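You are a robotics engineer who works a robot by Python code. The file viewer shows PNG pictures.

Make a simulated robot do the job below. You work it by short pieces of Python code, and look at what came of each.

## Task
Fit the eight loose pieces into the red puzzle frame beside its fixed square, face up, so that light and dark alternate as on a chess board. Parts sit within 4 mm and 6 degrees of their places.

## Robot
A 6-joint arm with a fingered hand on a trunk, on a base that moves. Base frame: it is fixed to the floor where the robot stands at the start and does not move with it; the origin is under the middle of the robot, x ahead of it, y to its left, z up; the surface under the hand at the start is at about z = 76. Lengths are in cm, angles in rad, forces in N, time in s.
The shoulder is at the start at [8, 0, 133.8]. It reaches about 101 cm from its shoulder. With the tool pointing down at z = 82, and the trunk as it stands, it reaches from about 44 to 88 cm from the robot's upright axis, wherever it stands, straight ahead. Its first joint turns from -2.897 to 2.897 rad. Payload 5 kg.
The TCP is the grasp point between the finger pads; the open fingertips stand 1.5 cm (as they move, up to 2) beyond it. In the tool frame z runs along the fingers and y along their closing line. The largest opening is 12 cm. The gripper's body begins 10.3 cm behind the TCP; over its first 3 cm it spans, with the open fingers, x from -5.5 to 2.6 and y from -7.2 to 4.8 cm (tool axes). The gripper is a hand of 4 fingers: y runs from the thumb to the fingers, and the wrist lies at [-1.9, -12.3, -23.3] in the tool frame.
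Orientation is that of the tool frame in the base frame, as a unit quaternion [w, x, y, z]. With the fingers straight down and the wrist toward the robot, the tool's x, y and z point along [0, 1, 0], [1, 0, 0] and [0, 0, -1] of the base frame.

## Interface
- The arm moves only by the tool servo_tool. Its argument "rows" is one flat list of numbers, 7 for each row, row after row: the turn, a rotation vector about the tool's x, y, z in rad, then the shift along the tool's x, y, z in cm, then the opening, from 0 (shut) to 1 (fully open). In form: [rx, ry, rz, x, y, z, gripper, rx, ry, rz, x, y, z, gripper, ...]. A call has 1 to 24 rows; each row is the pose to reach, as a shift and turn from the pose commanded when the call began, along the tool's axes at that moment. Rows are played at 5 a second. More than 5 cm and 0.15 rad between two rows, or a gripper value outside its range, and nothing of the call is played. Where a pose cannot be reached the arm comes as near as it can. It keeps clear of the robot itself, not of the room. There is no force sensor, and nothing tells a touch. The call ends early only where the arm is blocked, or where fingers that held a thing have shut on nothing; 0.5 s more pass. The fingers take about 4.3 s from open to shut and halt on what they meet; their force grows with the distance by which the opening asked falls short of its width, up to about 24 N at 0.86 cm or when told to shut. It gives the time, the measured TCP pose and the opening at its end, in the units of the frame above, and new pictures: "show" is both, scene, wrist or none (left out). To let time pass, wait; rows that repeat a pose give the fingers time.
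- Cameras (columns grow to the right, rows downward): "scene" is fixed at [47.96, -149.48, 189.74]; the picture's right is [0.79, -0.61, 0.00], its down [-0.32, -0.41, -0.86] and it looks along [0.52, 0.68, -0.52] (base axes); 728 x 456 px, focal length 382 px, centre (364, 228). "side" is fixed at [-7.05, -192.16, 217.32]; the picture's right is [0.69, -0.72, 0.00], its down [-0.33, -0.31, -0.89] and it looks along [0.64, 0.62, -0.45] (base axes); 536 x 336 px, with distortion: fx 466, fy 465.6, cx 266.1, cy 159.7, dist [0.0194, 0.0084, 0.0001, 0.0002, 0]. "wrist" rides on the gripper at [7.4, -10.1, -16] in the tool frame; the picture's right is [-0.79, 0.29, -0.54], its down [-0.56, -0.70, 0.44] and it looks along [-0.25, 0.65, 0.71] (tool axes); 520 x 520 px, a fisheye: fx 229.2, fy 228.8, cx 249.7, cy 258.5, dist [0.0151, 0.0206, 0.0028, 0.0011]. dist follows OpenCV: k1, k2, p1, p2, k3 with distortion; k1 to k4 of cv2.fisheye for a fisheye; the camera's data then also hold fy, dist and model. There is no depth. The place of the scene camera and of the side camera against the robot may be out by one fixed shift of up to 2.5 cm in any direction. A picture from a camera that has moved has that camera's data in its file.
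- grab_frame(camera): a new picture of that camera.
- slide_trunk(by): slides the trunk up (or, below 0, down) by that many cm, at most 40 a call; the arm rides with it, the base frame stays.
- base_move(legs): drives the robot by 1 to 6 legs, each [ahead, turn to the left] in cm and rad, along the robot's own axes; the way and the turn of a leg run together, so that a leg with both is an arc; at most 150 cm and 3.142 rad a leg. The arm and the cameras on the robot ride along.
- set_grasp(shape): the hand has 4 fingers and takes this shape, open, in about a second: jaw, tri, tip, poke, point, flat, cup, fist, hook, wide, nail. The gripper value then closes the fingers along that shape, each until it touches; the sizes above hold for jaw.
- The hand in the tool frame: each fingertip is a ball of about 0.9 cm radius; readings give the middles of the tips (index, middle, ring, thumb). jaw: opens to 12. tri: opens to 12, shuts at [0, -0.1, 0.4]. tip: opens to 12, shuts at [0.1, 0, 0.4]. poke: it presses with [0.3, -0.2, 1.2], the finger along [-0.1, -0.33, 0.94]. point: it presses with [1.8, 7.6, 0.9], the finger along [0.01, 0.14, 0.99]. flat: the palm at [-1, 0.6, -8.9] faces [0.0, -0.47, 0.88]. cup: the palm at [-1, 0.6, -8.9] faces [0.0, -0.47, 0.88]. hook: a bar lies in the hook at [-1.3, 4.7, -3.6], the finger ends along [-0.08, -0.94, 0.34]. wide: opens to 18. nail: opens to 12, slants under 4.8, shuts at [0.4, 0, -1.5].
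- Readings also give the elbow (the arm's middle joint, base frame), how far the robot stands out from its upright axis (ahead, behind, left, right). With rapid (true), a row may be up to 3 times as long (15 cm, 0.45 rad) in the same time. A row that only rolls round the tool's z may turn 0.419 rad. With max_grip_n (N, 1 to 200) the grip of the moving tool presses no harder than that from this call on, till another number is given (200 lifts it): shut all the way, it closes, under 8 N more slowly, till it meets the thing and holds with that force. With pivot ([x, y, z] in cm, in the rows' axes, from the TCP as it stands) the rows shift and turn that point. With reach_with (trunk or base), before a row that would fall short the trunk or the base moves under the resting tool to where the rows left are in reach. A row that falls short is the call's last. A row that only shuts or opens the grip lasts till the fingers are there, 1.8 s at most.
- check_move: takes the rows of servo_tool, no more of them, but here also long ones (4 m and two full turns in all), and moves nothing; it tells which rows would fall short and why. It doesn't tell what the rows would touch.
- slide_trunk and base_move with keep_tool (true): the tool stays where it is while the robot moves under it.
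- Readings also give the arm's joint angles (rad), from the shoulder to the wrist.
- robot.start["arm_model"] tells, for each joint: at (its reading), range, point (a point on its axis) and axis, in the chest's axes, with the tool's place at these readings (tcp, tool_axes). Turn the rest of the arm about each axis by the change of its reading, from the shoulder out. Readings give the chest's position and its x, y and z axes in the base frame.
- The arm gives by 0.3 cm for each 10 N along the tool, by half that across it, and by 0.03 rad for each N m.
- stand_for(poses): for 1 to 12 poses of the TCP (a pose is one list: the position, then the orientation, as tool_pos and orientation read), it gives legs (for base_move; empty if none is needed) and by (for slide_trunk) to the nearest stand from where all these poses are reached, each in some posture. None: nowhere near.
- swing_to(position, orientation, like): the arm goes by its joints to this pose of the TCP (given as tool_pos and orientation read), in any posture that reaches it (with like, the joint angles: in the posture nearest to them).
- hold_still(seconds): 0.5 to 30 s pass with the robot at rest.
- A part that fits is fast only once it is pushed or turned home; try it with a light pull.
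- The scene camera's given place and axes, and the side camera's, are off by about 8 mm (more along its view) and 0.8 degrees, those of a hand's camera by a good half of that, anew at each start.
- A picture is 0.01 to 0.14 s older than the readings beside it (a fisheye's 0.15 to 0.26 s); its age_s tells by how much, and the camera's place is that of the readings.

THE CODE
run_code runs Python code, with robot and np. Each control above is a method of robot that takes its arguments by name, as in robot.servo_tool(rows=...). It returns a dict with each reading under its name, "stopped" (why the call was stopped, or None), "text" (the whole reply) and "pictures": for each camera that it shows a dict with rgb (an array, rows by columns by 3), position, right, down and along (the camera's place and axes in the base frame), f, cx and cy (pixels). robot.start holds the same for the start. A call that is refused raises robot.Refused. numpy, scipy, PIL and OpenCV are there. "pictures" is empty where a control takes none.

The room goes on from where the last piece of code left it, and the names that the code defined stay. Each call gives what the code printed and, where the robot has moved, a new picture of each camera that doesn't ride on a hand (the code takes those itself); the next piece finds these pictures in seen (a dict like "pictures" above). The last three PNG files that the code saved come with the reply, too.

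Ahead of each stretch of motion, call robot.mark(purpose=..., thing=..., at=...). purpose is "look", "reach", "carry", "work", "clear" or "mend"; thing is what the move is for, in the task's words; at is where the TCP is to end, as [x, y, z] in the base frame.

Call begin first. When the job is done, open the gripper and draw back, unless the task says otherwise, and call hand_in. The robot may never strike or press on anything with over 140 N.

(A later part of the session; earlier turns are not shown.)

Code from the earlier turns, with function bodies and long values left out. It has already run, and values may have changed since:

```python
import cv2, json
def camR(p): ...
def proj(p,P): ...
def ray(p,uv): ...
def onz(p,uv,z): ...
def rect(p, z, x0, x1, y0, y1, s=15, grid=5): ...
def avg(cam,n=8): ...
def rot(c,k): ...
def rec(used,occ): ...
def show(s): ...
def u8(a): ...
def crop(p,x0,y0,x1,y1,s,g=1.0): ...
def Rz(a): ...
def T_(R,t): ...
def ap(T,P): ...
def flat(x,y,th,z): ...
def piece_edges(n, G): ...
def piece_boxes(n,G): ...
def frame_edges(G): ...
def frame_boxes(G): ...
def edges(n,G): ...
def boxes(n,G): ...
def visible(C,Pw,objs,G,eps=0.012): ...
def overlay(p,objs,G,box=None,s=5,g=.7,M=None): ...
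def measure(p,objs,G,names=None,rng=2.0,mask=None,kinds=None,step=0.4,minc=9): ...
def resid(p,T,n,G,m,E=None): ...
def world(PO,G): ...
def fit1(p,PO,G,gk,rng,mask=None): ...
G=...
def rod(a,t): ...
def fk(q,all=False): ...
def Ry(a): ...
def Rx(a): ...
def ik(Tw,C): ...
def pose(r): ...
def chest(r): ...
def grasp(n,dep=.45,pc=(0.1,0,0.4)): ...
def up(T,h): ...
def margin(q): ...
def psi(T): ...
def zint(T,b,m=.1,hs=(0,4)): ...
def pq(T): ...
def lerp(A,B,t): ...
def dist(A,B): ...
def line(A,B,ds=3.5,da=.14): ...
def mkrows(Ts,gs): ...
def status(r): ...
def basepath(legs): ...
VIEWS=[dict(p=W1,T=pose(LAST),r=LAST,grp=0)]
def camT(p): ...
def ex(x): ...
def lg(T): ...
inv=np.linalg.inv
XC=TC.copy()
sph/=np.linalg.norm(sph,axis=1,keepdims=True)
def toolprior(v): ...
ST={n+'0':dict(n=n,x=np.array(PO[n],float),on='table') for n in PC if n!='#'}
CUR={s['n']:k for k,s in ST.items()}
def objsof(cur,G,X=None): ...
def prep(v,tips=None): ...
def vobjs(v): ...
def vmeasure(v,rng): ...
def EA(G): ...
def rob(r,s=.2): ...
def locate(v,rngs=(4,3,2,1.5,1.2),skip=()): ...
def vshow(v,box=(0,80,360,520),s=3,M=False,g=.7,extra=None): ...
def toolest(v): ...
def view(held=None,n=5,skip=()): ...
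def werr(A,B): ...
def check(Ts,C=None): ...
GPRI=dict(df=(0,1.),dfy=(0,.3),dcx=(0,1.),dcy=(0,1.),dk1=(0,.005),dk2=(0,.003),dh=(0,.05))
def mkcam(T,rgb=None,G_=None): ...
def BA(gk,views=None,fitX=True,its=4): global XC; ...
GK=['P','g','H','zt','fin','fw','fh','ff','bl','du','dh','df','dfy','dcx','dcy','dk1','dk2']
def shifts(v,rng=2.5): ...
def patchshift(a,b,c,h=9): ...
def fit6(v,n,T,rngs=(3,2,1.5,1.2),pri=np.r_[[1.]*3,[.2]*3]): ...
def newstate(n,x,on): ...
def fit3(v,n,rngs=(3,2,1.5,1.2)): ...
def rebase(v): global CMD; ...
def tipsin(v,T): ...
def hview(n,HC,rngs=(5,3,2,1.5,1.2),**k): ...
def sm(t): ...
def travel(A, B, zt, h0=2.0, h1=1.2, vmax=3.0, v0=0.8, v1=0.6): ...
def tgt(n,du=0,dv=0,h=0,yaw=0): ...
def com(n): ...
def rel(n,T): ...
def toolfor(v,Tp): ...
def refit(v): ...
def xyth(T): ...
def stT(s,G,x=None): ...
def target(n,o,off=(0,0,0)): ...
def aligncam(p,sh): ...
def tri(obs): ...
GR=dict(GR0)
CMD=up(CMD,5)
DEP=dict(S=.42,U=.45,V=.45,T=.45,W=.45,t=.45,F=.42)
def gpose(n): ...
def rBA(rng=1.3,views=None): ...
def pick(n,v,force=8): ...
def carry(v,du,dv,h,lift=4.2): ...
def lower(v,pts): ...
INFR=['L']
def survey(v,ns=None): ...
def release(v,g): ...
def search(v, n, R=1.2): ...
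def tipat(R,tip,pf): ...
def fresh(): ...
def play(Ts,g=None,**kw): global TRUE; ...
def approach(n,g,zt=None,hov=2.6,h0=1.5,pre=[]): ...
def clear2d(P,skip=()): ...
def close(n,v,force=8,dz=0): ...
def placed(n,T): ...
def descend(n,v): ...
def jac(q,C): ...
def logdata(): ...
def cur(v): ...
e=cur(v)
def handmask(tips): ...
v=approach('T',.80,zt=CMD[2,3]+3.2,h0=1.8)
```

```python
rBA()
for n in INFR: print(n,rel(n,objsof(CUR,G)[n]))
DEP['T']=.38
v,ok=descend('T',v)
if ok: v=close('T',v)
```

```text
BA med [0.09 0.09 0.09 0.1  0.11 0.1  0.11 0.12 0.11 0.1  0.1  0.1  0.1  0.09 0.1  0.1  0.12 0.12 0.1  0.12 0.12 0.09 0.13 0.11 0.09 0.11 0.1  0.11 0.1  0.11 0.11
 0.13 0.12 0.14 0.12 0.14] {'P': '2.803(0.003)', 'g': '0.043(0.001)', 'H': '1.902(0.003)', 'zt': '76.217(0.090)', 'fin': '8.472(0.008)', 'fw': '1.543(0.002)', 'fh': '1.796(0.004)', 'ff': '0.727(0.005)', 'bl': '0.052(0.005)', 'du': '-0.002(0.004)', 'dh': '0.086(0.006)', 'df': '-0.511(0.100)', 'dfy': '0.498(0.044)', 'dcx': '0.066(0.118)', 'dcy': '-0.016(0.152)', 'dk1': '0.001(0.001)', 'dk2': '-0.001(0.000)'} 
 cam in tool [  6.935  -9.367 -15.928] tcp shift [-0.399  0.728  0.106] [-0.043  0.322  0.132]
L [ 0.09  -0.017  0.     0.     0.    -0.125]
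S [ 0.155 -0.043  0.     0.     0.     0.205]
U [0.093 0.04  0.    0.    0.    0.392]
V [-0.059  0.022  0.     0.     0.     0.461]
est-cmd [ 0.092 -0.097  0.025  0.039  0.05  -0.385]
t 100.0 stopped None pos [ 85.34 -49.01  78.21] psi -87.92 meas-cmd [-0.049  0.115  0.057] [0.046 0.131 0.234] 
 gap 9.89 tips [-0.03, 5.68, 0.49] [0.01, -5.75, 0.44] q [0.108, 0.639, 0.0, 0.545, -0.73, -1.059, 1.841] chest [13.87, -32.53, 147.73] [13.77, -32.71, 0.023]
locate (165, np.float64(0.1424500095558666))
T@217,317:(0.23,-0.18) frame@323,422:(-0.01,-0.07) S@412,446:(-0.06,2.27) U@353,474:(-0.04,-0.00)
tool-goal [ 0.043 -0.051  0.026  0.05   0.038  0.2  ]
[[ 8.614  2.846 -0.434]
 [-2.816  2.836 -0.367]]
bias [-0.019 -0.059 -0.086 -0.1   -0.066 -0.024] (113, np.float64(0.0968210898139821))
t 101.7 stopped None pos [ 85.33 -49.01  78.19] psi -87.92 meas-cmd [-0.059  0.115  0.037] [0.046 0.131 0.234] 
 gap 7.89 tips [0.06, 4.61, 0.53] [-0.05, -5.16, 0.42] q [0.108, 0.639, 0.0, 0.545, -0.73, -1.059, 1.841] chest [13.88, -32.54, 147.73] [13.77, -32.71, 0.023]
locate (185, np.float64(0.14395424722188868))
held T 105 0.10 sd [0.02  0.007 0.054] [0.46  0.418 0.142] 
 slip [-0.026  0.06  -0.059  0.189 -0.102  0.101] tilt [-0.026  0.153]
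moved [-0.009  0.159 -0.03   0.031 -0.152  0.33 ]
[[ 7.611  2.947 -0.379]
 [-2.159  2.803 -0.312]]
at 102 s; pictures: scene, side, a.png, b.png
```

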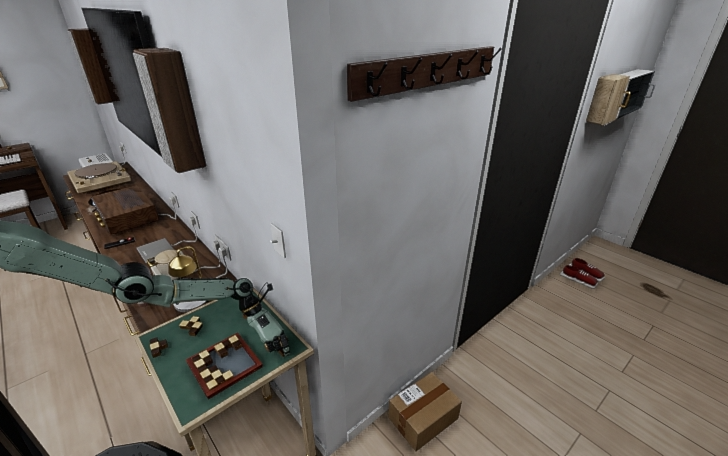

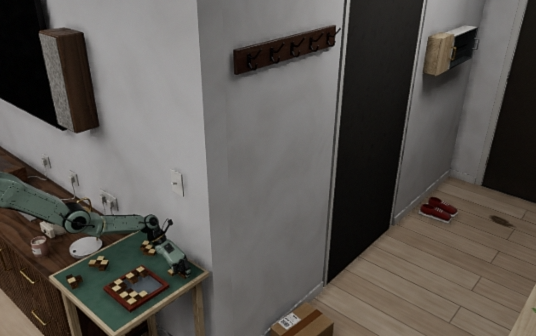

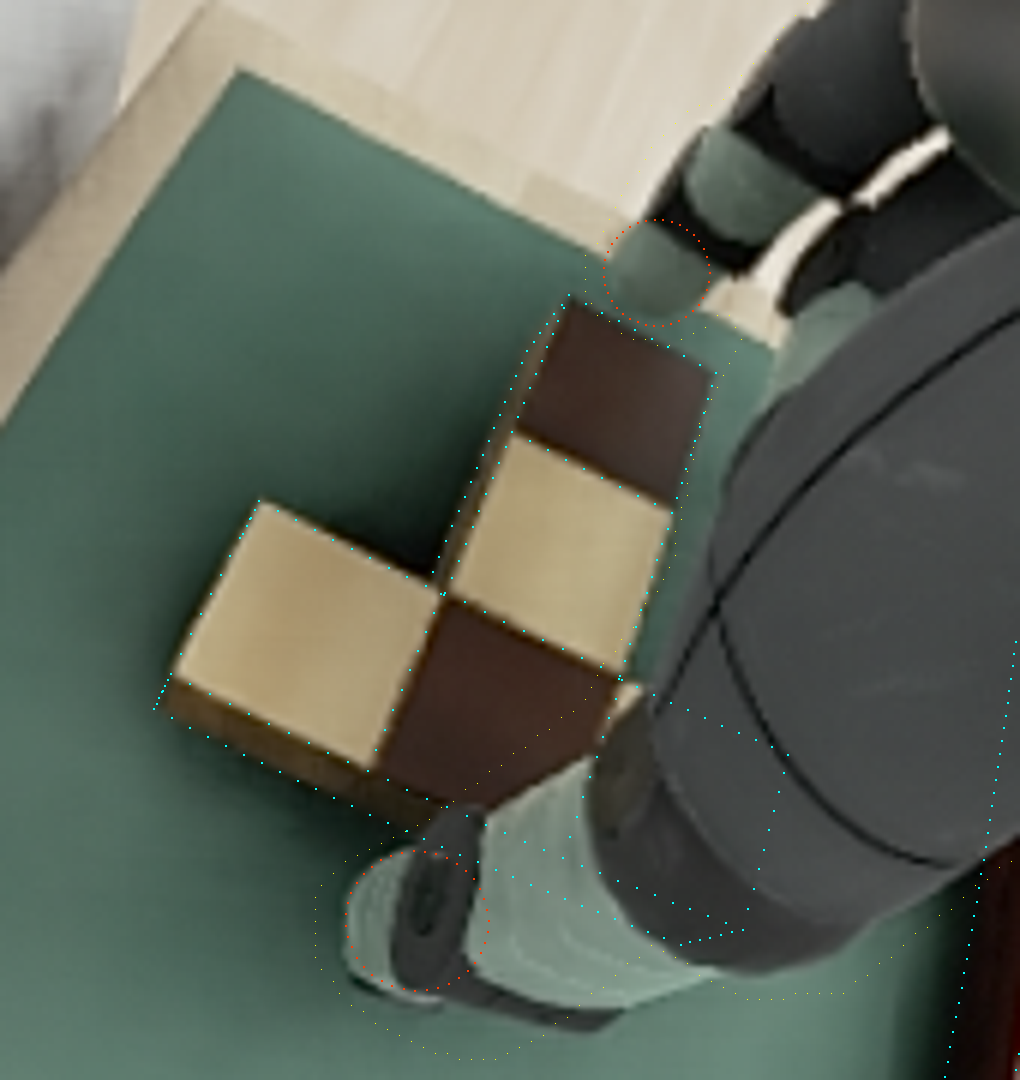

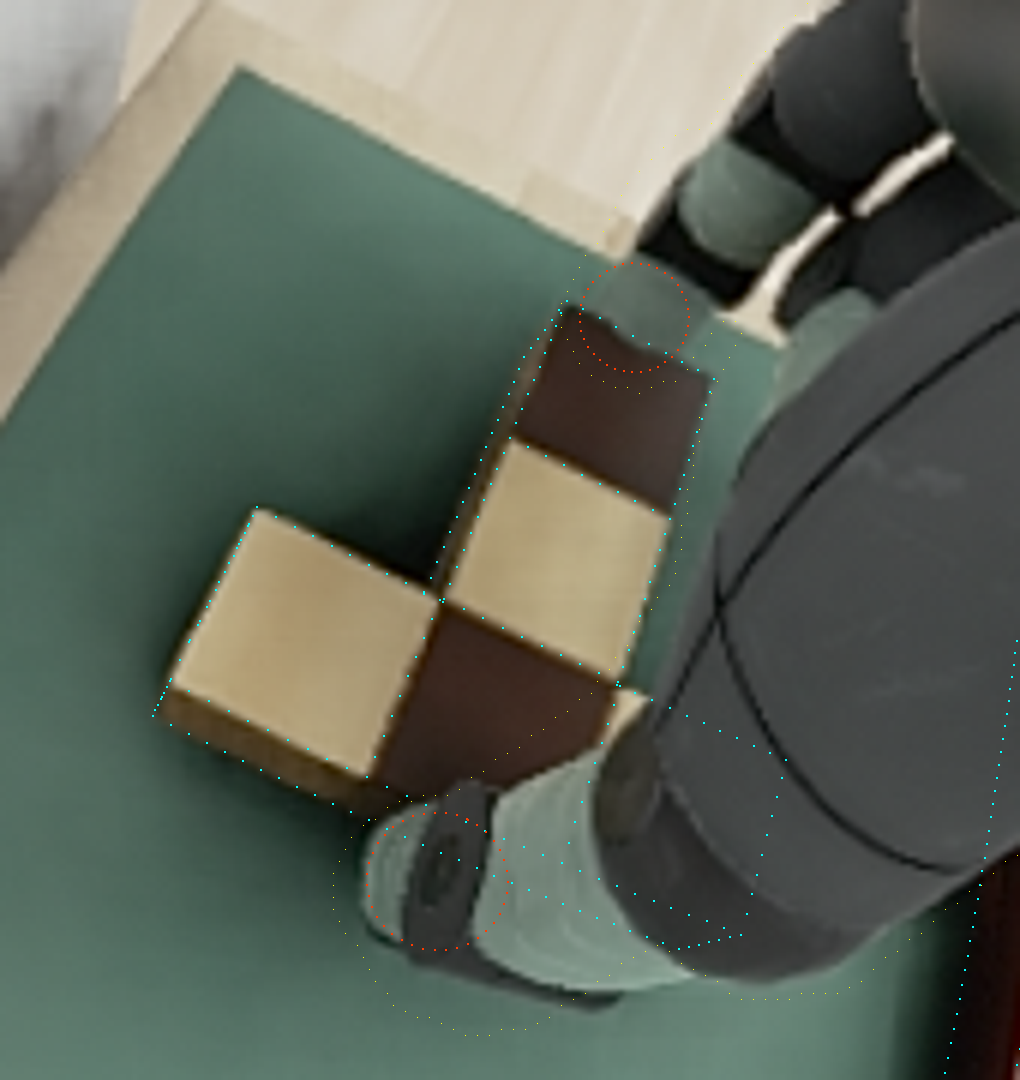

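```python
_measure=measure
CL=['in0','in1','tl0','tl1','td0','td1','bot1','ver01','ver10','ver11','fit0','fit1','fot0','fot1','fib0','fob1']
for c in CL: G['b_'+c]=0.;GPRI['b_'+c]=(0,.03)
def measure(p,objs,G,*a,**k):
    M=_measure(p,objs,G,*a,**k)
    for n,m in M.items():
        E=edges(n,G);c=ap(inv(objs[n]),p['position']);cl=[]
        for i,(A,B,kd) in enumerate(E):
            if kd=='ver':
                t=E[i-2][1]-E[i-2][0];s=kd+'%d%d'%(np.cross(t,[0,0,1])@(c-A)>0,t@(c-A)>0)
            else: s=kd+'%d'%(np.cross(B-A,[0,0,1])@(c-A)>0)
            cl.append(CL.index(s) if s in CL else len(CL))
        m['cl']=np.array(cl)[m['ei']];m['lt']=np.isin(m['K'],['tl','in'])
    return M
def resid(p,T,n,G,m,E=None):
    if E is None: E=edges(n,G);E=(np.array([e[0] for e in E]),np.array([e[1] for e in E]))
    A,B=E[0][m['ei']],E[1][m['ei']];P=ap(T,A+(B-A)*m['tt'][:,None])
    r=((proj(p,P)-m['uv'])*m['nr']).sum(1)+G['bl']*m['lt']
    r=r+np.array([G['b_'+c] for c in CL]+[0])[m['cl']]*p['f']/np.linalg.norm(P-p['position'],axis=1)
    return r*m['w']
def biastest():
    out=[]
    for w in VIEWS:
        for n,k in w['cur'].items():
            if ST[k]['on']=='table':
                T0=vobjs(w)[n];q=ap(inv(toolest(w))@T0,com(n))
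                if np.linalg.norm(q)<5:
                    T=fit6(w,n,T0,(1.5,1.2))[0];R=toolest(w)[:3,:3];print(n,'tool axes: dcom',R.T@(ap(T,com(n))-ap(T0,com(n))),'drot',R.T@werr(T,T0)[3:])
biastest()
GPRI['g']=(.042,.004);GPRI['dh']=(0,.05)
GK=GK+['b_'+c for c in CL]
rBA(1.5);rBA();biastest()
for n in INFR: print(n,rel(n,objsof(CUR,G)[n]))
```

```text
L tool axes: dcom [-0.015 -0.    -0.014] drot [-0.921 -0.697  0.442]
L tool axes: dcom [-0.004 -0.001  0.001] drot [-0.625 -0.406  0.376]
L tool axes: dcom [-0.01   0.014  0.006] drot [-0.761 -0.476  0.283]
S tool axes: dcom [-0.012  0.007  0.014] drot [-0.019 -0.14   0.058]
S tool axes: dcom [-0.01   0.034  0.05 ] drot [-0.012  0.134 -0.034]
U tool axes: dcom [-0.008  0.01   0.018] drot [ 0.031 -0.163  0.111]
U tool axes: dcom [-0.052  0.086  0.07 ] drot [-0.414 -0.987 -0.01 ]
V tool axes: dcom [ 0.001 -0.009 -0.013] drot [-0.404 -0.078 -0.083]
V tool axes: dcom [-0.005  0.018  0.015] drot [-0.579 -0.309 -0.062]
T tool axes: dcom [-0.002  0.012  0.026] drot [-0.018  0.172 -0.065]
T tool axes: dcom [-0.028  0.055  0.068] drot [-0.133  0.268 -0.001]
BA med [0.09 0.08 0.08 0.09 0.1  0.1  0.1  0.1  0.1  0.09 0.09 0.09 0.08 0.08 0.08 0.08 0.11 0.11 0.09 0.11 0.11 0.09 0.12 0.11 0.08 0.08 0.08 0.08 0.09 0.1  0.1
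 0.12 0.11 0.12 0.11 0.13 0.13 0.14] {'P': '2.801(0.003)', 'g': '0.049(0.002)', 'H': '1.923(0.005)', 'zt': '76.182(0.084)', 'fin': '8.462(0.010)', 'fw': '1.511(0.008)', 'fh': '1.803(0.007)', 'ff': '0.808(0.009)', 'bl': '0.163(0.015)', 'du': '-0.003(0.004)', 'dh': '0.004(0.010)', 'df': '-0.550(0.102)', 'dfy': '0.570(0.044)', 'dcx': '0.076(0.119)', 'dcy': '0.033(0.153)', 'dk1': '-0.000(0.001)', 'dk2': '-0.000(0.000)', 'b_in0': '-0.025(0.002)', 'b_in1': '-0.026(0.002)', 'b_tl0': '-0.002(0.003)', 'b_tl1': '0.003(0.003)', 'b_td0': '0.007(0.003)', 'b_td1': '-0.008(0.003)', 'b_bot1': '-0.008(0.004)', 'b_ver01': '-0.013(0.004)', 'b_ver10': '0.013(0.004)', 'b_ver11': '0.001(0.003)', 'b_fit0': '0.014(0.007)', 'b_fit1': '0.009(0.006)', 'b_fot0': '0.046(0.008)', 'b_fot1': '0.024(0.006)', 'b_fib0': '-0.030(0.009)', 'b_fob1': '-0.010(0.008)'} 
 cam in tool [  6.933  -9.365 -15.897] tcp shift [-0.401  0.734  0.133] [-0.059  0.319  0.136]
BA med [0.09 0.08 0.08 0.08 0.1  0.09 0.1  0.1  0.1  0.09 0.09 0.09 0.08 0.08 0.08 0.08 0.1  0.11 0.09 0.11 0.11 0.1  0.12 0.11 0.08 0.08 0.08 0.09 0.09 0.1  0.1
 0.11 0.1  0.11 0.11 0.13 0.13 0.13] {'P': '2.801(0.003)', 'g': '0.050(0.002)', 'H': '1.923(0.005)', 'zt': '76.183(0.084)', 'fin': '8.462(0.010)', 'fw': '1.510(0.008)', 'fh': '1.801(0.007)', 'ff': '0.806(0.009)', 'bl': '0.163(0.015)', 'du': '-0.003(0.004)', 'dh': '0.005(0.010)', 'df': '-0.550(0.102)', 'dfy': '0.570(0.044)', 'dcx': '0.059(0.119)', 'dcy': '0.023(0.153)', 'dk1': '-0.000(0.001)', 'dk2': '-0.000(0.000)', 'b_in0': '-0.026(0.002)', 'b_in1': '-0.025(0.002)', 'b_tl0': '-0.002(0.003)', 'b_tl1': '0.005(0.003)', 'b_td0': '0.006(0.003)', 'b_td1': '-0.010(0.003)', 'b_bot1': '-0.006(0.004)', 'b_ver01': '-0.011(0.004)', 'b_ver10': '0.011(0.004)', 'b_ver11': '0.002(0.003)', 'b_fit0': '0.016(0.007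)', 'b_fit1': '0.009(0.006)', 'b_fot0': '0.048(0.008)', 'b_fot1': '0.025(0.006)', 'b_fib0': '-0.029(0.009)', 'b_fob1': '-0.009(0.008)'} 
 cam in tool [  6.934  -9.363 -15.896] tcp shift [-0.4    0.736  0.136] [-0.056  0.322  0.134]
L tool axes: dcom [-0.002 -0.005 -0.021] drot [-0.897 -0.389  0.362]
L tool axes: dcom [ 0.005 -0.001 -0.002] drot [-0.415  0.088  0.065]
L tool axes: dcom [0.005 0.002 0.   ] drot [-0.514  0.059  0.058]
S tool axes: dcom [-0.007  0.003  0.012] drot [ 0.14   0.153 -0.004]
S tool axes: dcom [-0.001  0.014  0.029] drot [ 0.222  0.31  -0.039]
U tool axes: dcom [-0.001  0.002  0.002] drot [ 0.143 -0.022 -0.053]
U tool axes: dcom [-0.025  0.056  0.039] drot [-0.195 -0.544 -0.247]
V tool axes: dcom [ 0.01  -0.014 -0.025] drot [-0.287  0.32  -0.087]
V tool axes: dcom [ 0.015 -0.006 -0.02 ] drot [-0.284  0.188 -0.102]
T tool axes: dcom [ 0.01  -0.001  0.005] drot [ 0.074  0.69  -0.136]
T tool axes: dcom [0.    0.014 0.03 ] drot [-0.209  0.789 -0.177]
L [ 0.095 -0.029  0.     0.     0.     0.039]
S [ 0.136 -0.05   0.     0.     0.     0.135]
U [0.093 0.045 0.    0.    0.    0.449]
V [-0.072  0.019  0.     0.     0.     0.345]
at 102 s; pictures: none, as the robot has not moved
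```

```python
from scipy.optimize import minimize
def outline(n):
    return np.concatenate([A+(B-A)*np.array([.02,.5,.98])[:,None] for A,B,k in piece_edges(n,G) if k=='bot'])
def sdf(n,q):
    B=np.array(boxes(n,G))[:,:,:2];dd=np.maximum(B[None,:,0]-q[:,None,:2],q[:,None,:2]-B[None,:,1])
    return (np.linalg.norm(np.maximum(dd,0),axis=2)+np.minimum(dd.max(2),0)).min(1)
def gaps(n,T):
    o=objsof(CUR,G);P=ap(T,outline(n));return {m:round(float(x),3) for m in INFR+['#','frame'] if m!=n for x in[sdf(m,ap(inv(o[m]),P)).min()] if x<.8}
def bestpose(n):
    o=objsof(CUR,G);L=outline(n)
    def f(x):
        P=ap(tgt(n,x[0],x[1],0,x[2]*10),L);s=np.concatenate([sdf(m,ap(inv(o[m]),P)) for m in INFR+['#','frame']]);return np.log(np.exp(-s*100).sum())/100+.3*(x@x)
    x=minimize(f,[.01,.01,.01],method='Nelder-Mead',options=dict(initial_simplex=np.r_[np.zeros((1,3)),np.eye(3)*.05],xatol=.002,fatol=1e-4)).x
    print('best',x*[1,1,10],gaps(n,tgt(n,x[0],x[1],0,x[2]*10)));return x*[1,1,10]
refit(v);bp=bestpose('T')
v=carry(v,bp[0],bp[1],2.45)
```

```text
held 120 0.07 rel [  8.6    20.615  -0.806  -0.002  -1.327 179.664]
best [ 0.12   0.027 -0.012] {'S': 0.113, 'U': 0.099, 'V': 0.101, 'frame': 0.228}
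est-cmd [0.053 0.041 0.062 0.026 0.001 0.296]
rows 24 min margin 0.15 at 22
t 107.0 stopped None pos [ 64.4  -38.93  81.41] psi 92.17 meas-cmd [-0.058 -0.085 -0.06 ] [ 0.197  0.027 -0.299] 
 gap 7.98 tips [0.06, 4.61, 0.53] [0.11, -5.24, 0.37] q [0.391, 0.377, 0.0, 1.094, 0.553, -1.848, -1.871] chest [13.9, -32.57, 147.73] [13.77, -32.71, 0.023]
locate (637, np.float64(0.09443074570206558))
held T 94 0.08 sd [0.018 0.008 0.047] [0.571 0.343 0.124] 
 slip [-0.061 -0.051 -0.011  0.058 -0.655 -0.799] tilt [ 0.057 -0.55 ]
rel [ 0.027 -0.128  2.319  0.55   0.053 -0.914] tool-cmd [-0.126  0.097 -0.089  0.017  0.108 -0.116]
F@270,202:(-0.03,0.09) t@191,169:(0.06,-0.10) frame@223,392:(0.08,-0.03) L@153,422:(-0.12,-0.01) S@165,363:(-0.09,0.03) V@198,288:(-0.06,-0.02) #@190,264:(-0.64,-0.34) T@219,318:(0.03,0.01)
[[ 7.629  2.968 -0.371]
 [-2.22   2.856 -0.196]]
at 107 s; pictures: scene, side, a.png, b.png
```

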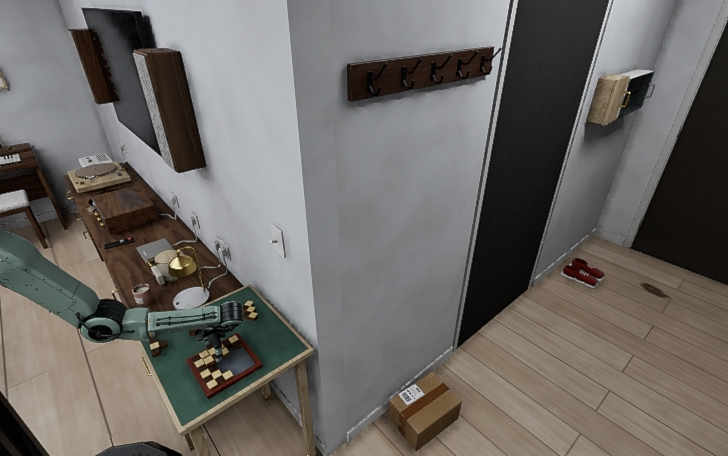

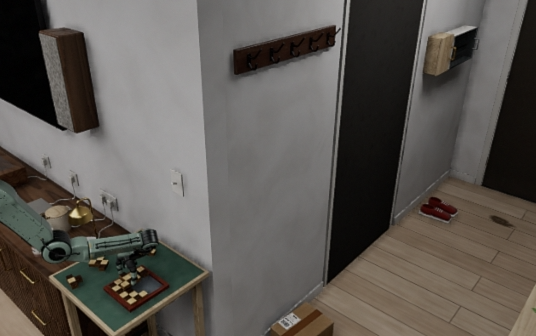

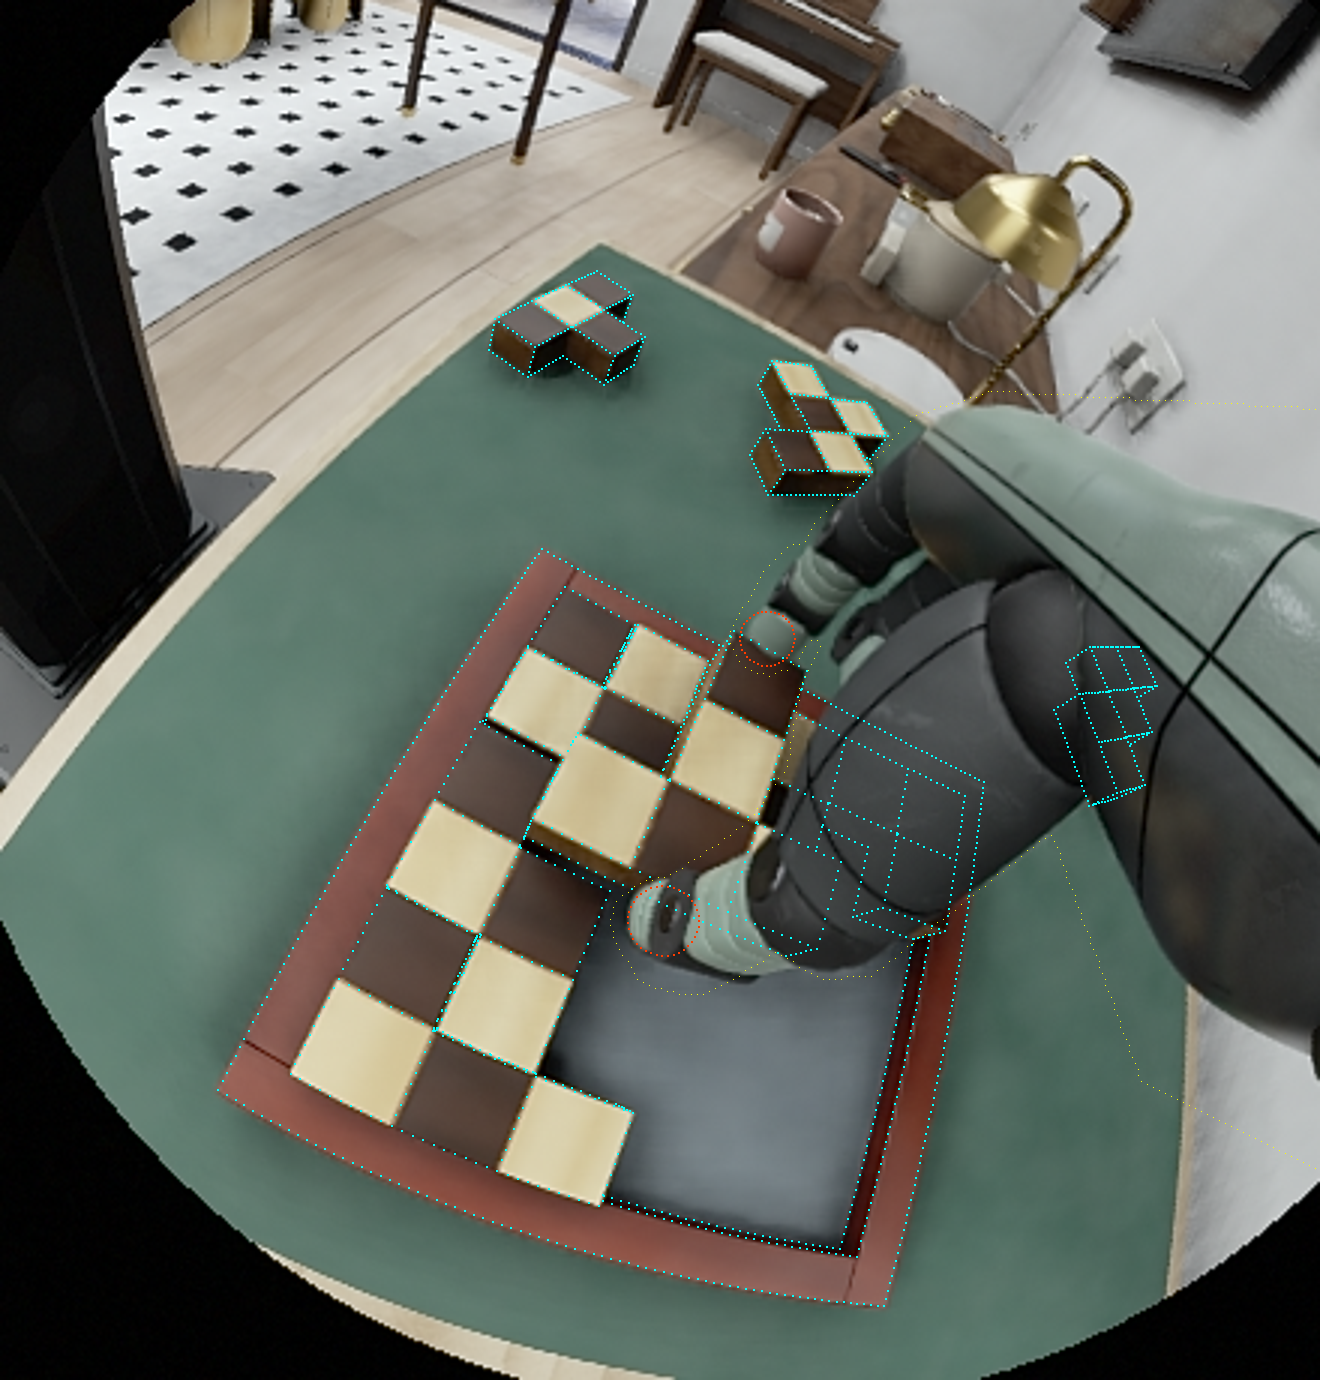

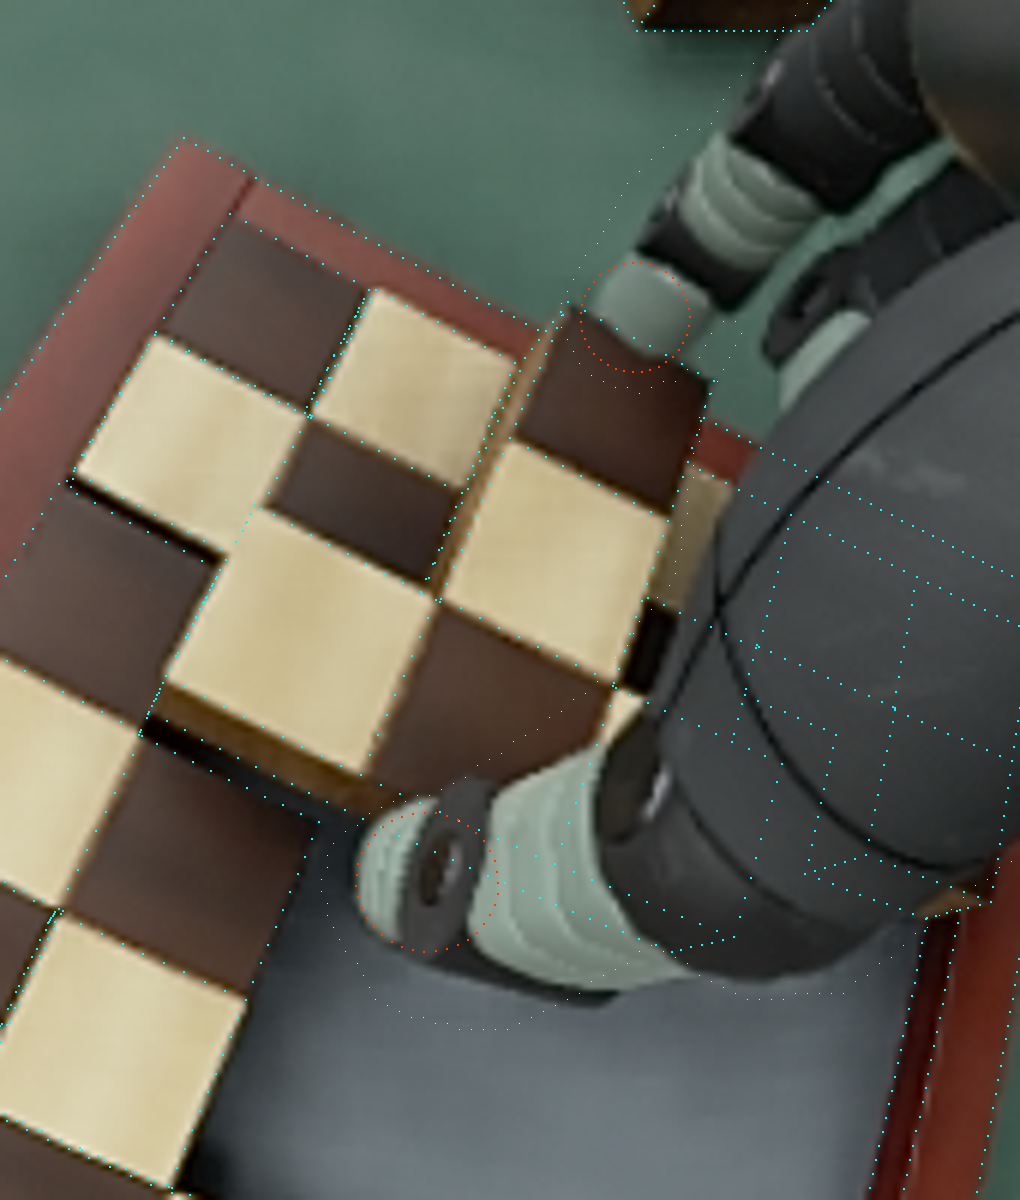

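```python
v=lower(v,[(bp[0],bp[1],2.1,bp[2])]);print(gaps('T',v['C']@v['HC']))
```

```text
est-cmd [-0.126  0.097 -0.089  0.017  0.108 -0.116]
t 107.7 stopped None pos [ 64.6  -38.84  80.95] psi 93.12 meas-cmd [ 0.12  -0.007 -0.211] [-0.128 -0.4   -0.132] 
 gap 7.95 tips [0.06, 4.61, 0.53] [0.01, -5.22, 0.41] q [0.384, 0.396, 0.0, 1.058, 0.539, -1.841, -1.887] chest [13.9, -32.55, 147.73] [13.77, -32.71, 0.023]
locate (636, np.float64(0.09858599676204709))
held T 87 0.07 sd [0.022 0.008 0.068] [0.46  0.5   0.127] 
 slip [ 0.003 -0.011 -0.002  0.058  0.408  0.051] tilt [-0.163  0.336]
rel [ 0.198  0.072  2.087 -0.336 -0.163  0.061] tool-cmd [ 0.052 -0.058 -0.039 -0.236 -0.079  0.021]
F@272,200:(-0.02,0.10) t@193,167:(0.05,-0.12) frame@223,391:(0.09,-0.02) L@150,418:(-0.09,-0.04) S@160,364:(-0.12,-0.00) V@198,285:(-0.04,0.06) #@191,261:(-0.47,-0.22) T@222,316:(0.03,0.01)
{'S': 0.03, 'U': 0.067, 'V': 0.139, 'frame': 0.307}
at 108 s; pictures: scene, side, a.png
```

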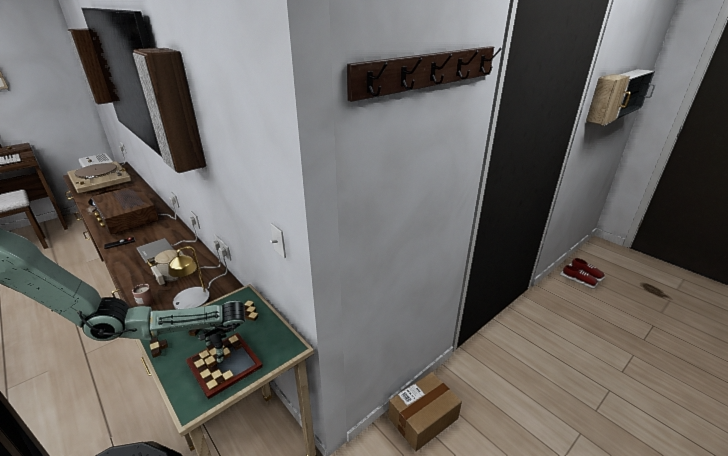

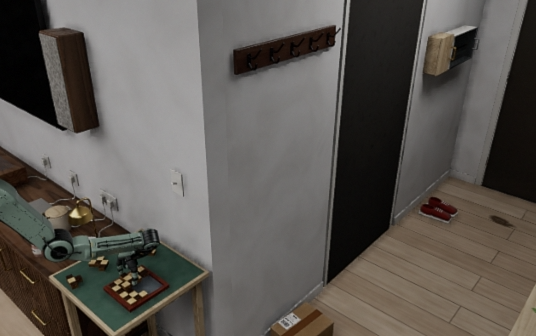

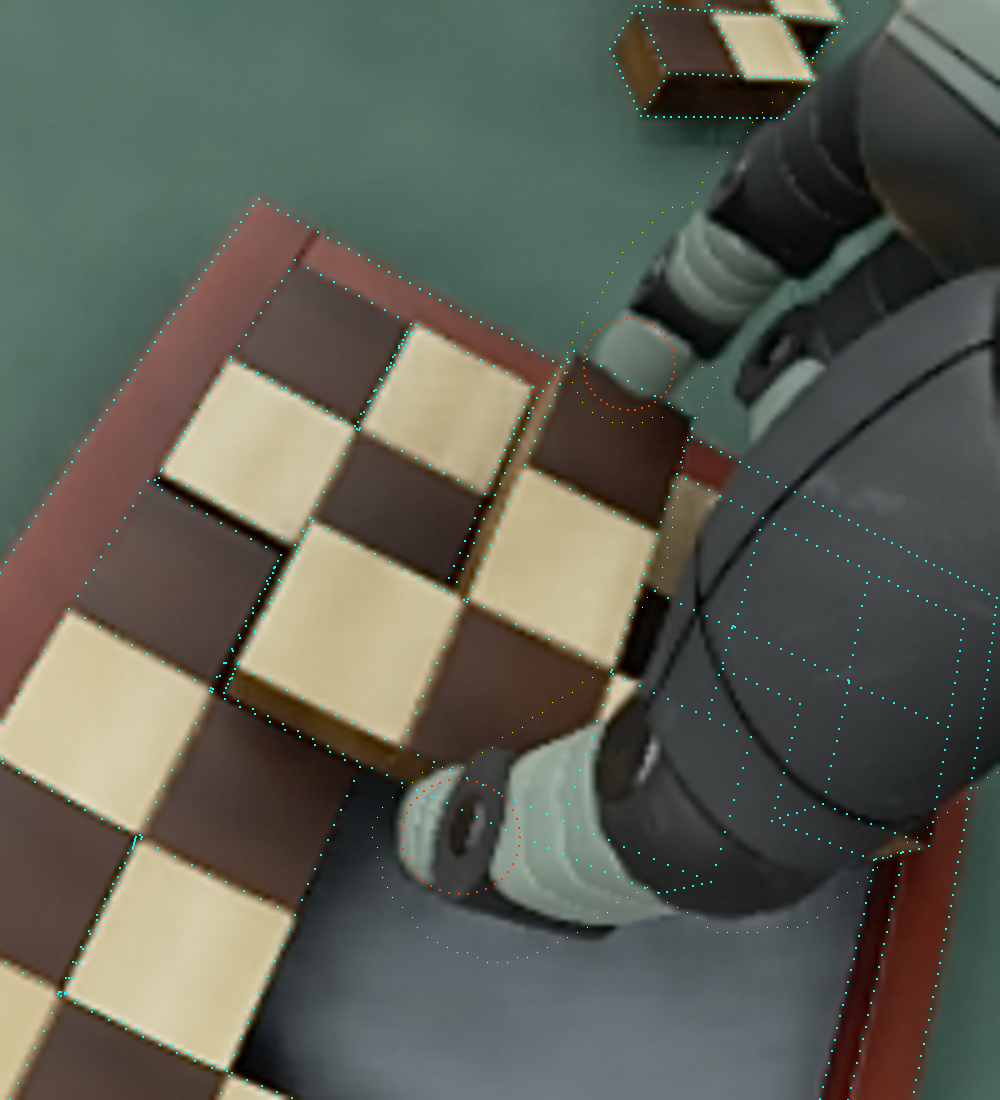

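```python
v=lower(v,[(.14,.045,1.95),(.14,.045,1.7),(.14,.04,1.45)]);print(gaps('T',v['C']@v['HC']))
e=cur(v)
if e[2]<1.62 and abs(e[3])<1.6 and abs(e[4])<1.6:
    fresh();v=lower(v,[(.1,.03,1.0),(.05,.02,.6),(-.1,.0,.42)]);print(gaps('T',v['C']@v['HC']))
```

```text
est-cmd [ 0.052 -0.058 -0.039 -0.236 -0.079  0.021]
t 108.6 stopped None pos [ 64.58 -38.81  80.54] psi 93.20 meas-cmd [0.087 0.028 0.05 ] [ 0.4   -0.094 -0.015] 
 gap 7.91 tips [0.06, 4.61, 0.53] [0.01, -5.22, 0.41] q [0.387, 0.398, 0.0, 1.033, 0.545, -1.822, -1.902] chest [13.9, -32.54, 147.73] [13.76, -32.71, 0.023]
locate (640, np.float64(0.10138067003394208))
held T 104 0.10 sd [0.019 0.007 0.063] [0.334 0.464 0.132] 
 slip [ 0.084  0.028  0.029  0.001 -0.355  0.708] tilt [ 0.269 -0.361]
rel [0.105 0.12  1.567 0.359 0.271 0.772] tool-cmd [0.006 0.04  0.112 0.286 0.006 0.063]
F@273,199:(-0.01,0.09) t@193,165:(0.10,-0.12) frame@225,393:(0.11,-0.03) L@149,419:(-0.05,-0.01) S@161,365:(-0.16,-0.02) V@201,284:(-0.08,0.04) #@192,259:(-0.45,-0.20) T@215,319:(-0.04,-0.03)
{'S': 0.08, 'U': 0.04, 'V': 0.155, 'frame': 0.192}
est-cmd [0.006 0.04  0.112 0.286 0.006 0.063]
t 109.8 stopped None pos [ 64.56 -38.72  79.42] psi 92.20 meas-cmd [ 0.165 -0.128 -0.029] [-0.038 -0.115 -0.306] 
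 gap 7.9 tips [-0.07, 4.41, 0.51] [0.01, -5.22, 0.41] q [0.384, 0.4, 0.0, 1.0, 0.541, -1.785, -1.897] chest [13.89, -32.56, 147.73] [13.77, -32.71, 0.023]
locate (699, np.float64(0.1038438830478478))
held T 106 0.09 sd [0.022 0.008 0.072] [0.302 0.569 0.108] 
 slip [ 0.003  0.001  0.029 -0.325 -0.31   0.068] tilt [-0.49  -0.262]
rel [-0.056  0.136  0.376  0.261 -0.49  -0.179] tool-cmd [ 0.138 -0.026 -0.052 -0.154  0.028 -0.247]
F@275,193:(-0.04,0.07) t@193,158:(0.08,-0.11) frame@231,399:(0.09,0.02) L@150,424:(-0.03,-0.04) S@163,366:(-0.15,-0.03) V@201,280:(-0.00,0.04) #@192,254:(-0.40,-0.19) T@217,317:(-0.00,-0.00)
{'S': 0.285, 'U': -0.054, 'V': 0.11, 'frame': 0.056}
at 110 s; pictures: scene, side, a.png
```

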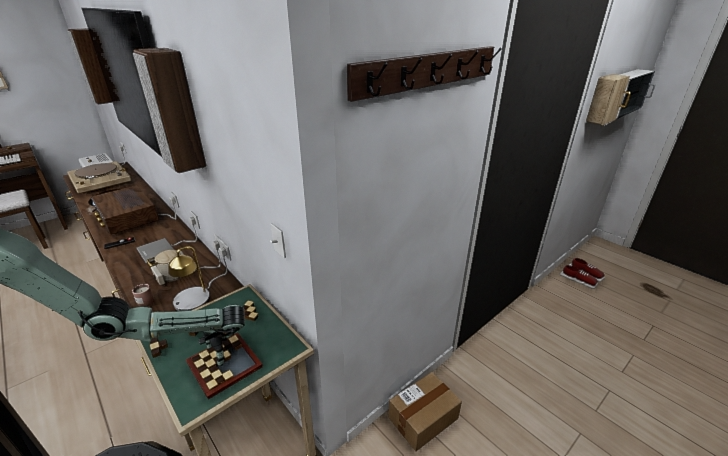

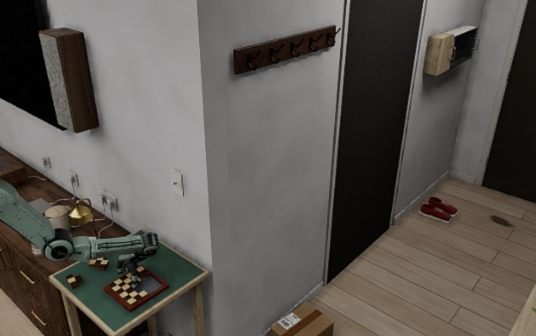

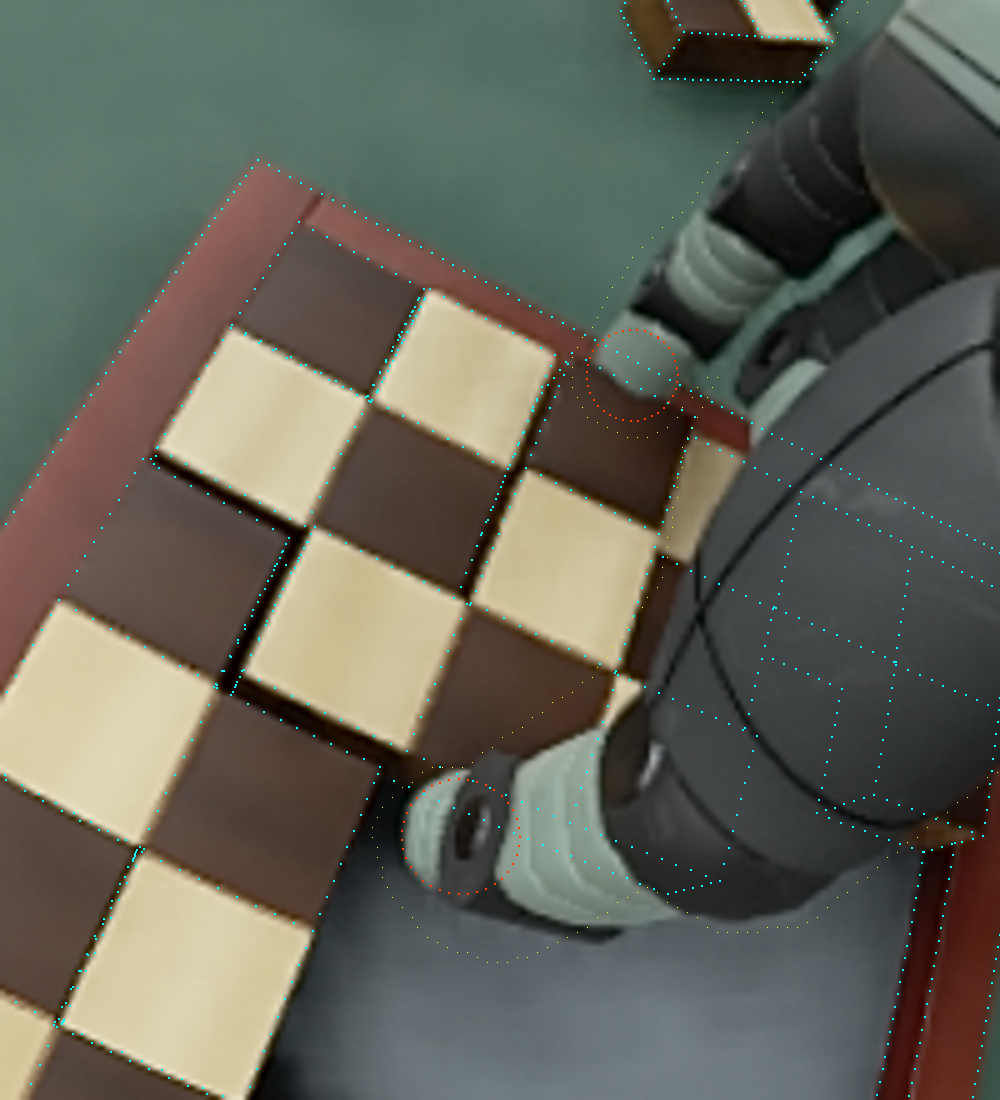

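```python
v=lower(v,[(-.1,-.06,.34)])
v=release(v,.73);survey(v)
```

```text
est-cmd [ 0.138 -0.026 -0.052 -0.154  0.028 -0.247]
t 110.3 stopped None pos [ 64.19 -38.69  79.43] psi 92.51 meas-cmd [-0.146 -0.098  0.058] [ 0.005 -0.19   0.073] 
 gap 7.9 tips [-0.07, 4.41, 0.51] [0.01, -5.22, 0.41] q [0.386, 0.401, 0.0, 0.993, 0.541, -1.794, -1.906] chest [13.87, -32.54, 147.72] [13.77, -32.71, 0.023]
locate (681, np.float64(0.10351183477310022))
held T 90 0.09 sd [0.022 0.008 0.074] [0.349 0.588 0.14 ] 
 slip [ 0.01  -0.015 -0.035  0.519  0.222  0.06 ] tilt [ 0.077 -0.062]
rel [-0.066  0.064  0.364  0.062  0.077 -0.124] tool-cmd [ 0.121 -0.011  0.023 -0.44  -0.281 -0.184]
F@276,194:(-0.04,0.09) t@193,159:(0.07,-0.10) frame@231,399:(0.09,0.00) L@151,423:(-0.05,-0.04) S@166,362:(-0.11,0.02) U@322,364:(-0.03,0.00) V@204,282:(0.02,0.08) #@193,254:(-0.52,-0.24) T@218,316:(-0.04,-0.01)
t 111.8 stopped None pos [ 64.16 -38.69  79.42] psi 92.51 meas-cmd [-0.176 -0.098  0.048] [ 0.003 -0.076  0.073] 
 gap 8.78 tips [0.02, 5.24, 0.49] [0.0, -5.39, 0.32] q [0.386, 0.401, 0.0, 0.993, 0.539, -1.794, -1.906] chest [13.87, -32.53, 147.73] [13.76, -32.71, 0.023]
locate (675, np.float64(0.11092111176158478))
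search [ 0.936 -0.1   -0.1    0.5  ]
F@277,195:(-0.03,0.08) t@194,161:(0.06,-0.10) frame@233,398:(0.08,-0.01) L@153,425:(-0.07,-0.04) S@165,365:(-0.09,-0.01) U@325,364:(-0.08,-0.03) V@205,281:(-0.78,-0.37) T@218,321:(-0.04,-0.01) #@196,255:(-0.44,-0.23)
[[ 8.289  3.008 -0.001]
 [-2.341  2.903  0.147]]
L flat [ 0.096 -0.035  0.049] (91, np.float64(0.1)) 6dof [ 0.093 -0.035  0.013  0.349  0.12   0.099] 0.09 sdz 0.03
S flat [ 0.141 -0.049 -0.1  ] (128, np.float64(0.08)) 6dof [ 0.146 -0.051  0.004 -0.304 -0.424 -0.13 ] 0.07 sdz 0.04
U flat [ 0.186 -0.005  1.857] (16, np.float64(0.1)) 6dof [ 0.213 -0.191  0.244  2.94   2.733  0.781] 0.07 sdz 0.55
V flat [-0.063 -0.064 -0.158] (77, np.float64(0.07)) 6dof [-0.094 -0.063 -0.048  0.259  0.213 -0.288] 0.06 sdz 0.06
T flat [-0.073 -0.141 -0.032] (100, np.float64(0.11)) 6dof [-0.049 -0.152  0.03  -0.712 -0.516  0.121] 0.10 sdz 0.07
at 112 s; pictures: scene, side, a.png
```

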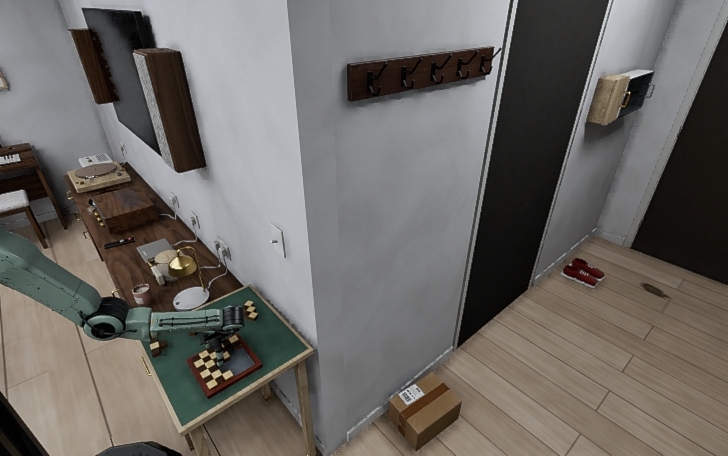

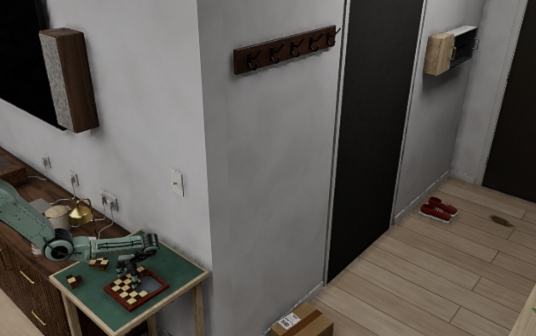

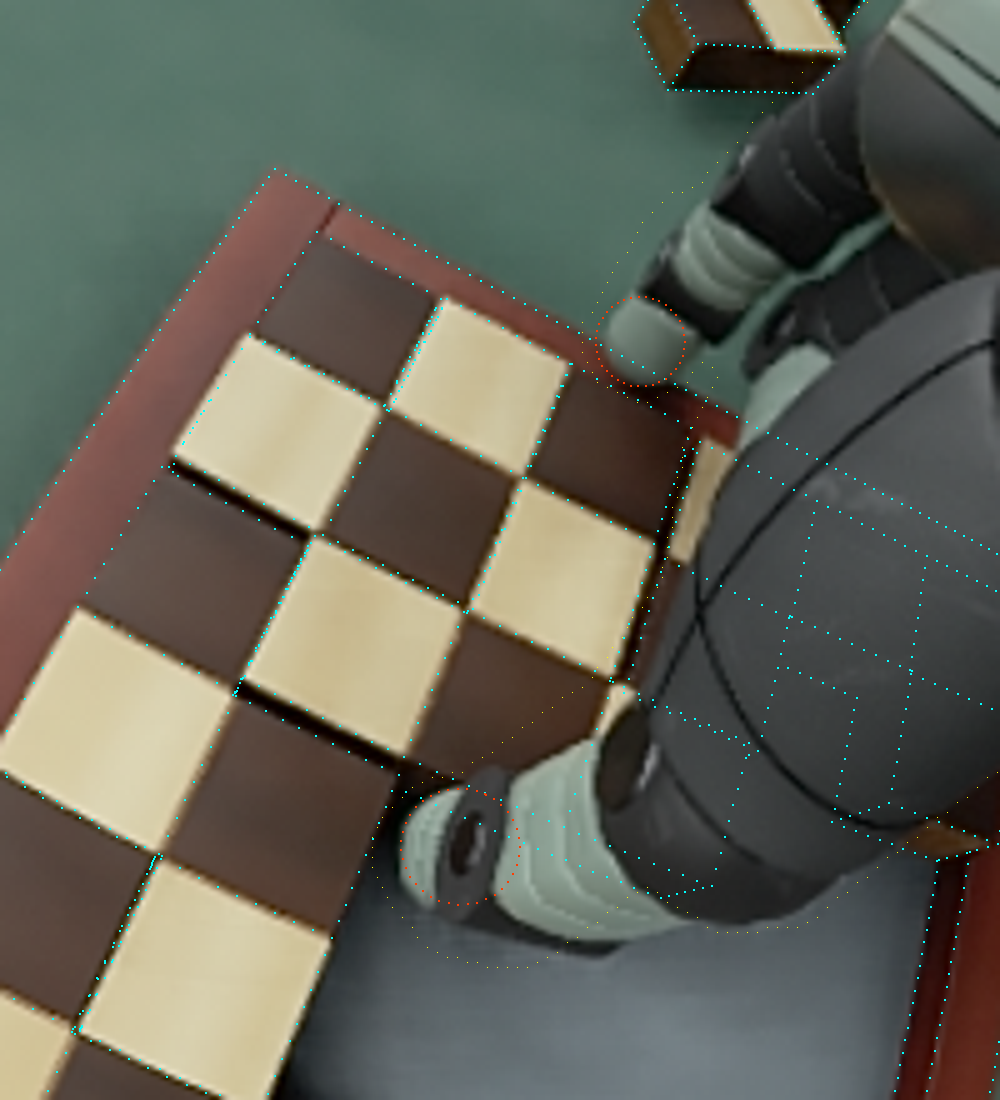

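```python
ST[CUR['U']]['x']=xyth(tgt('U',.06,.06))
rebase(v);GR['W']=(.9,.5,90,0,2);DEP['W']=.38
v=approach('W',.57,zt=CMD[2,3]+3.0,h0=1.8);survey(v)
```

```text
est-cmd [-0.145 -0.033  0.014 -0.138  0.122  0.307]
rows 10 min margin 0.16 at 0
rows 1 min margin 0.36 at 0
t 114.2 stopped None pos [ 84.11 -24.14  81.01] psi 32.92 meas-cmd [ 0.151 -0.076  0.264] [ 0.411  0.037 -0.104] 
 gap 6.8 tips [-0.02, 4.38, 0.54] [0.0, -4.54, 0.42] q [0.03, 0.41, 0.0, 1.045, 0.428, -0.937, -0.74] chest [13.89, -32.55, 147.73] [13.76, -32.71, 0.023]
locate (213, np.float64(0.09692509553914756))
W@218,302:(0.06,0.09) frame@204,482:(0.07,-0.01) U@213,498:(-0.27,-0.10)
tool-cmd [ 0.14   0.027  0.301  0.342  0.371 -0.137]
[[ 2.601  5.991  2.391]
 [ 2.561 -2.928  2.531]]
L not seen
S not seen
U flat [ 0.008  0.043 -0.533] (38, np.float64(0.08)) 6dof [-0.023  0.024  0.124 -1.248 -0.416 -0.615] 0.04 sdz 0.10
V not seen
T not seen
at 114 s; pictures: scene, side, a.png
```

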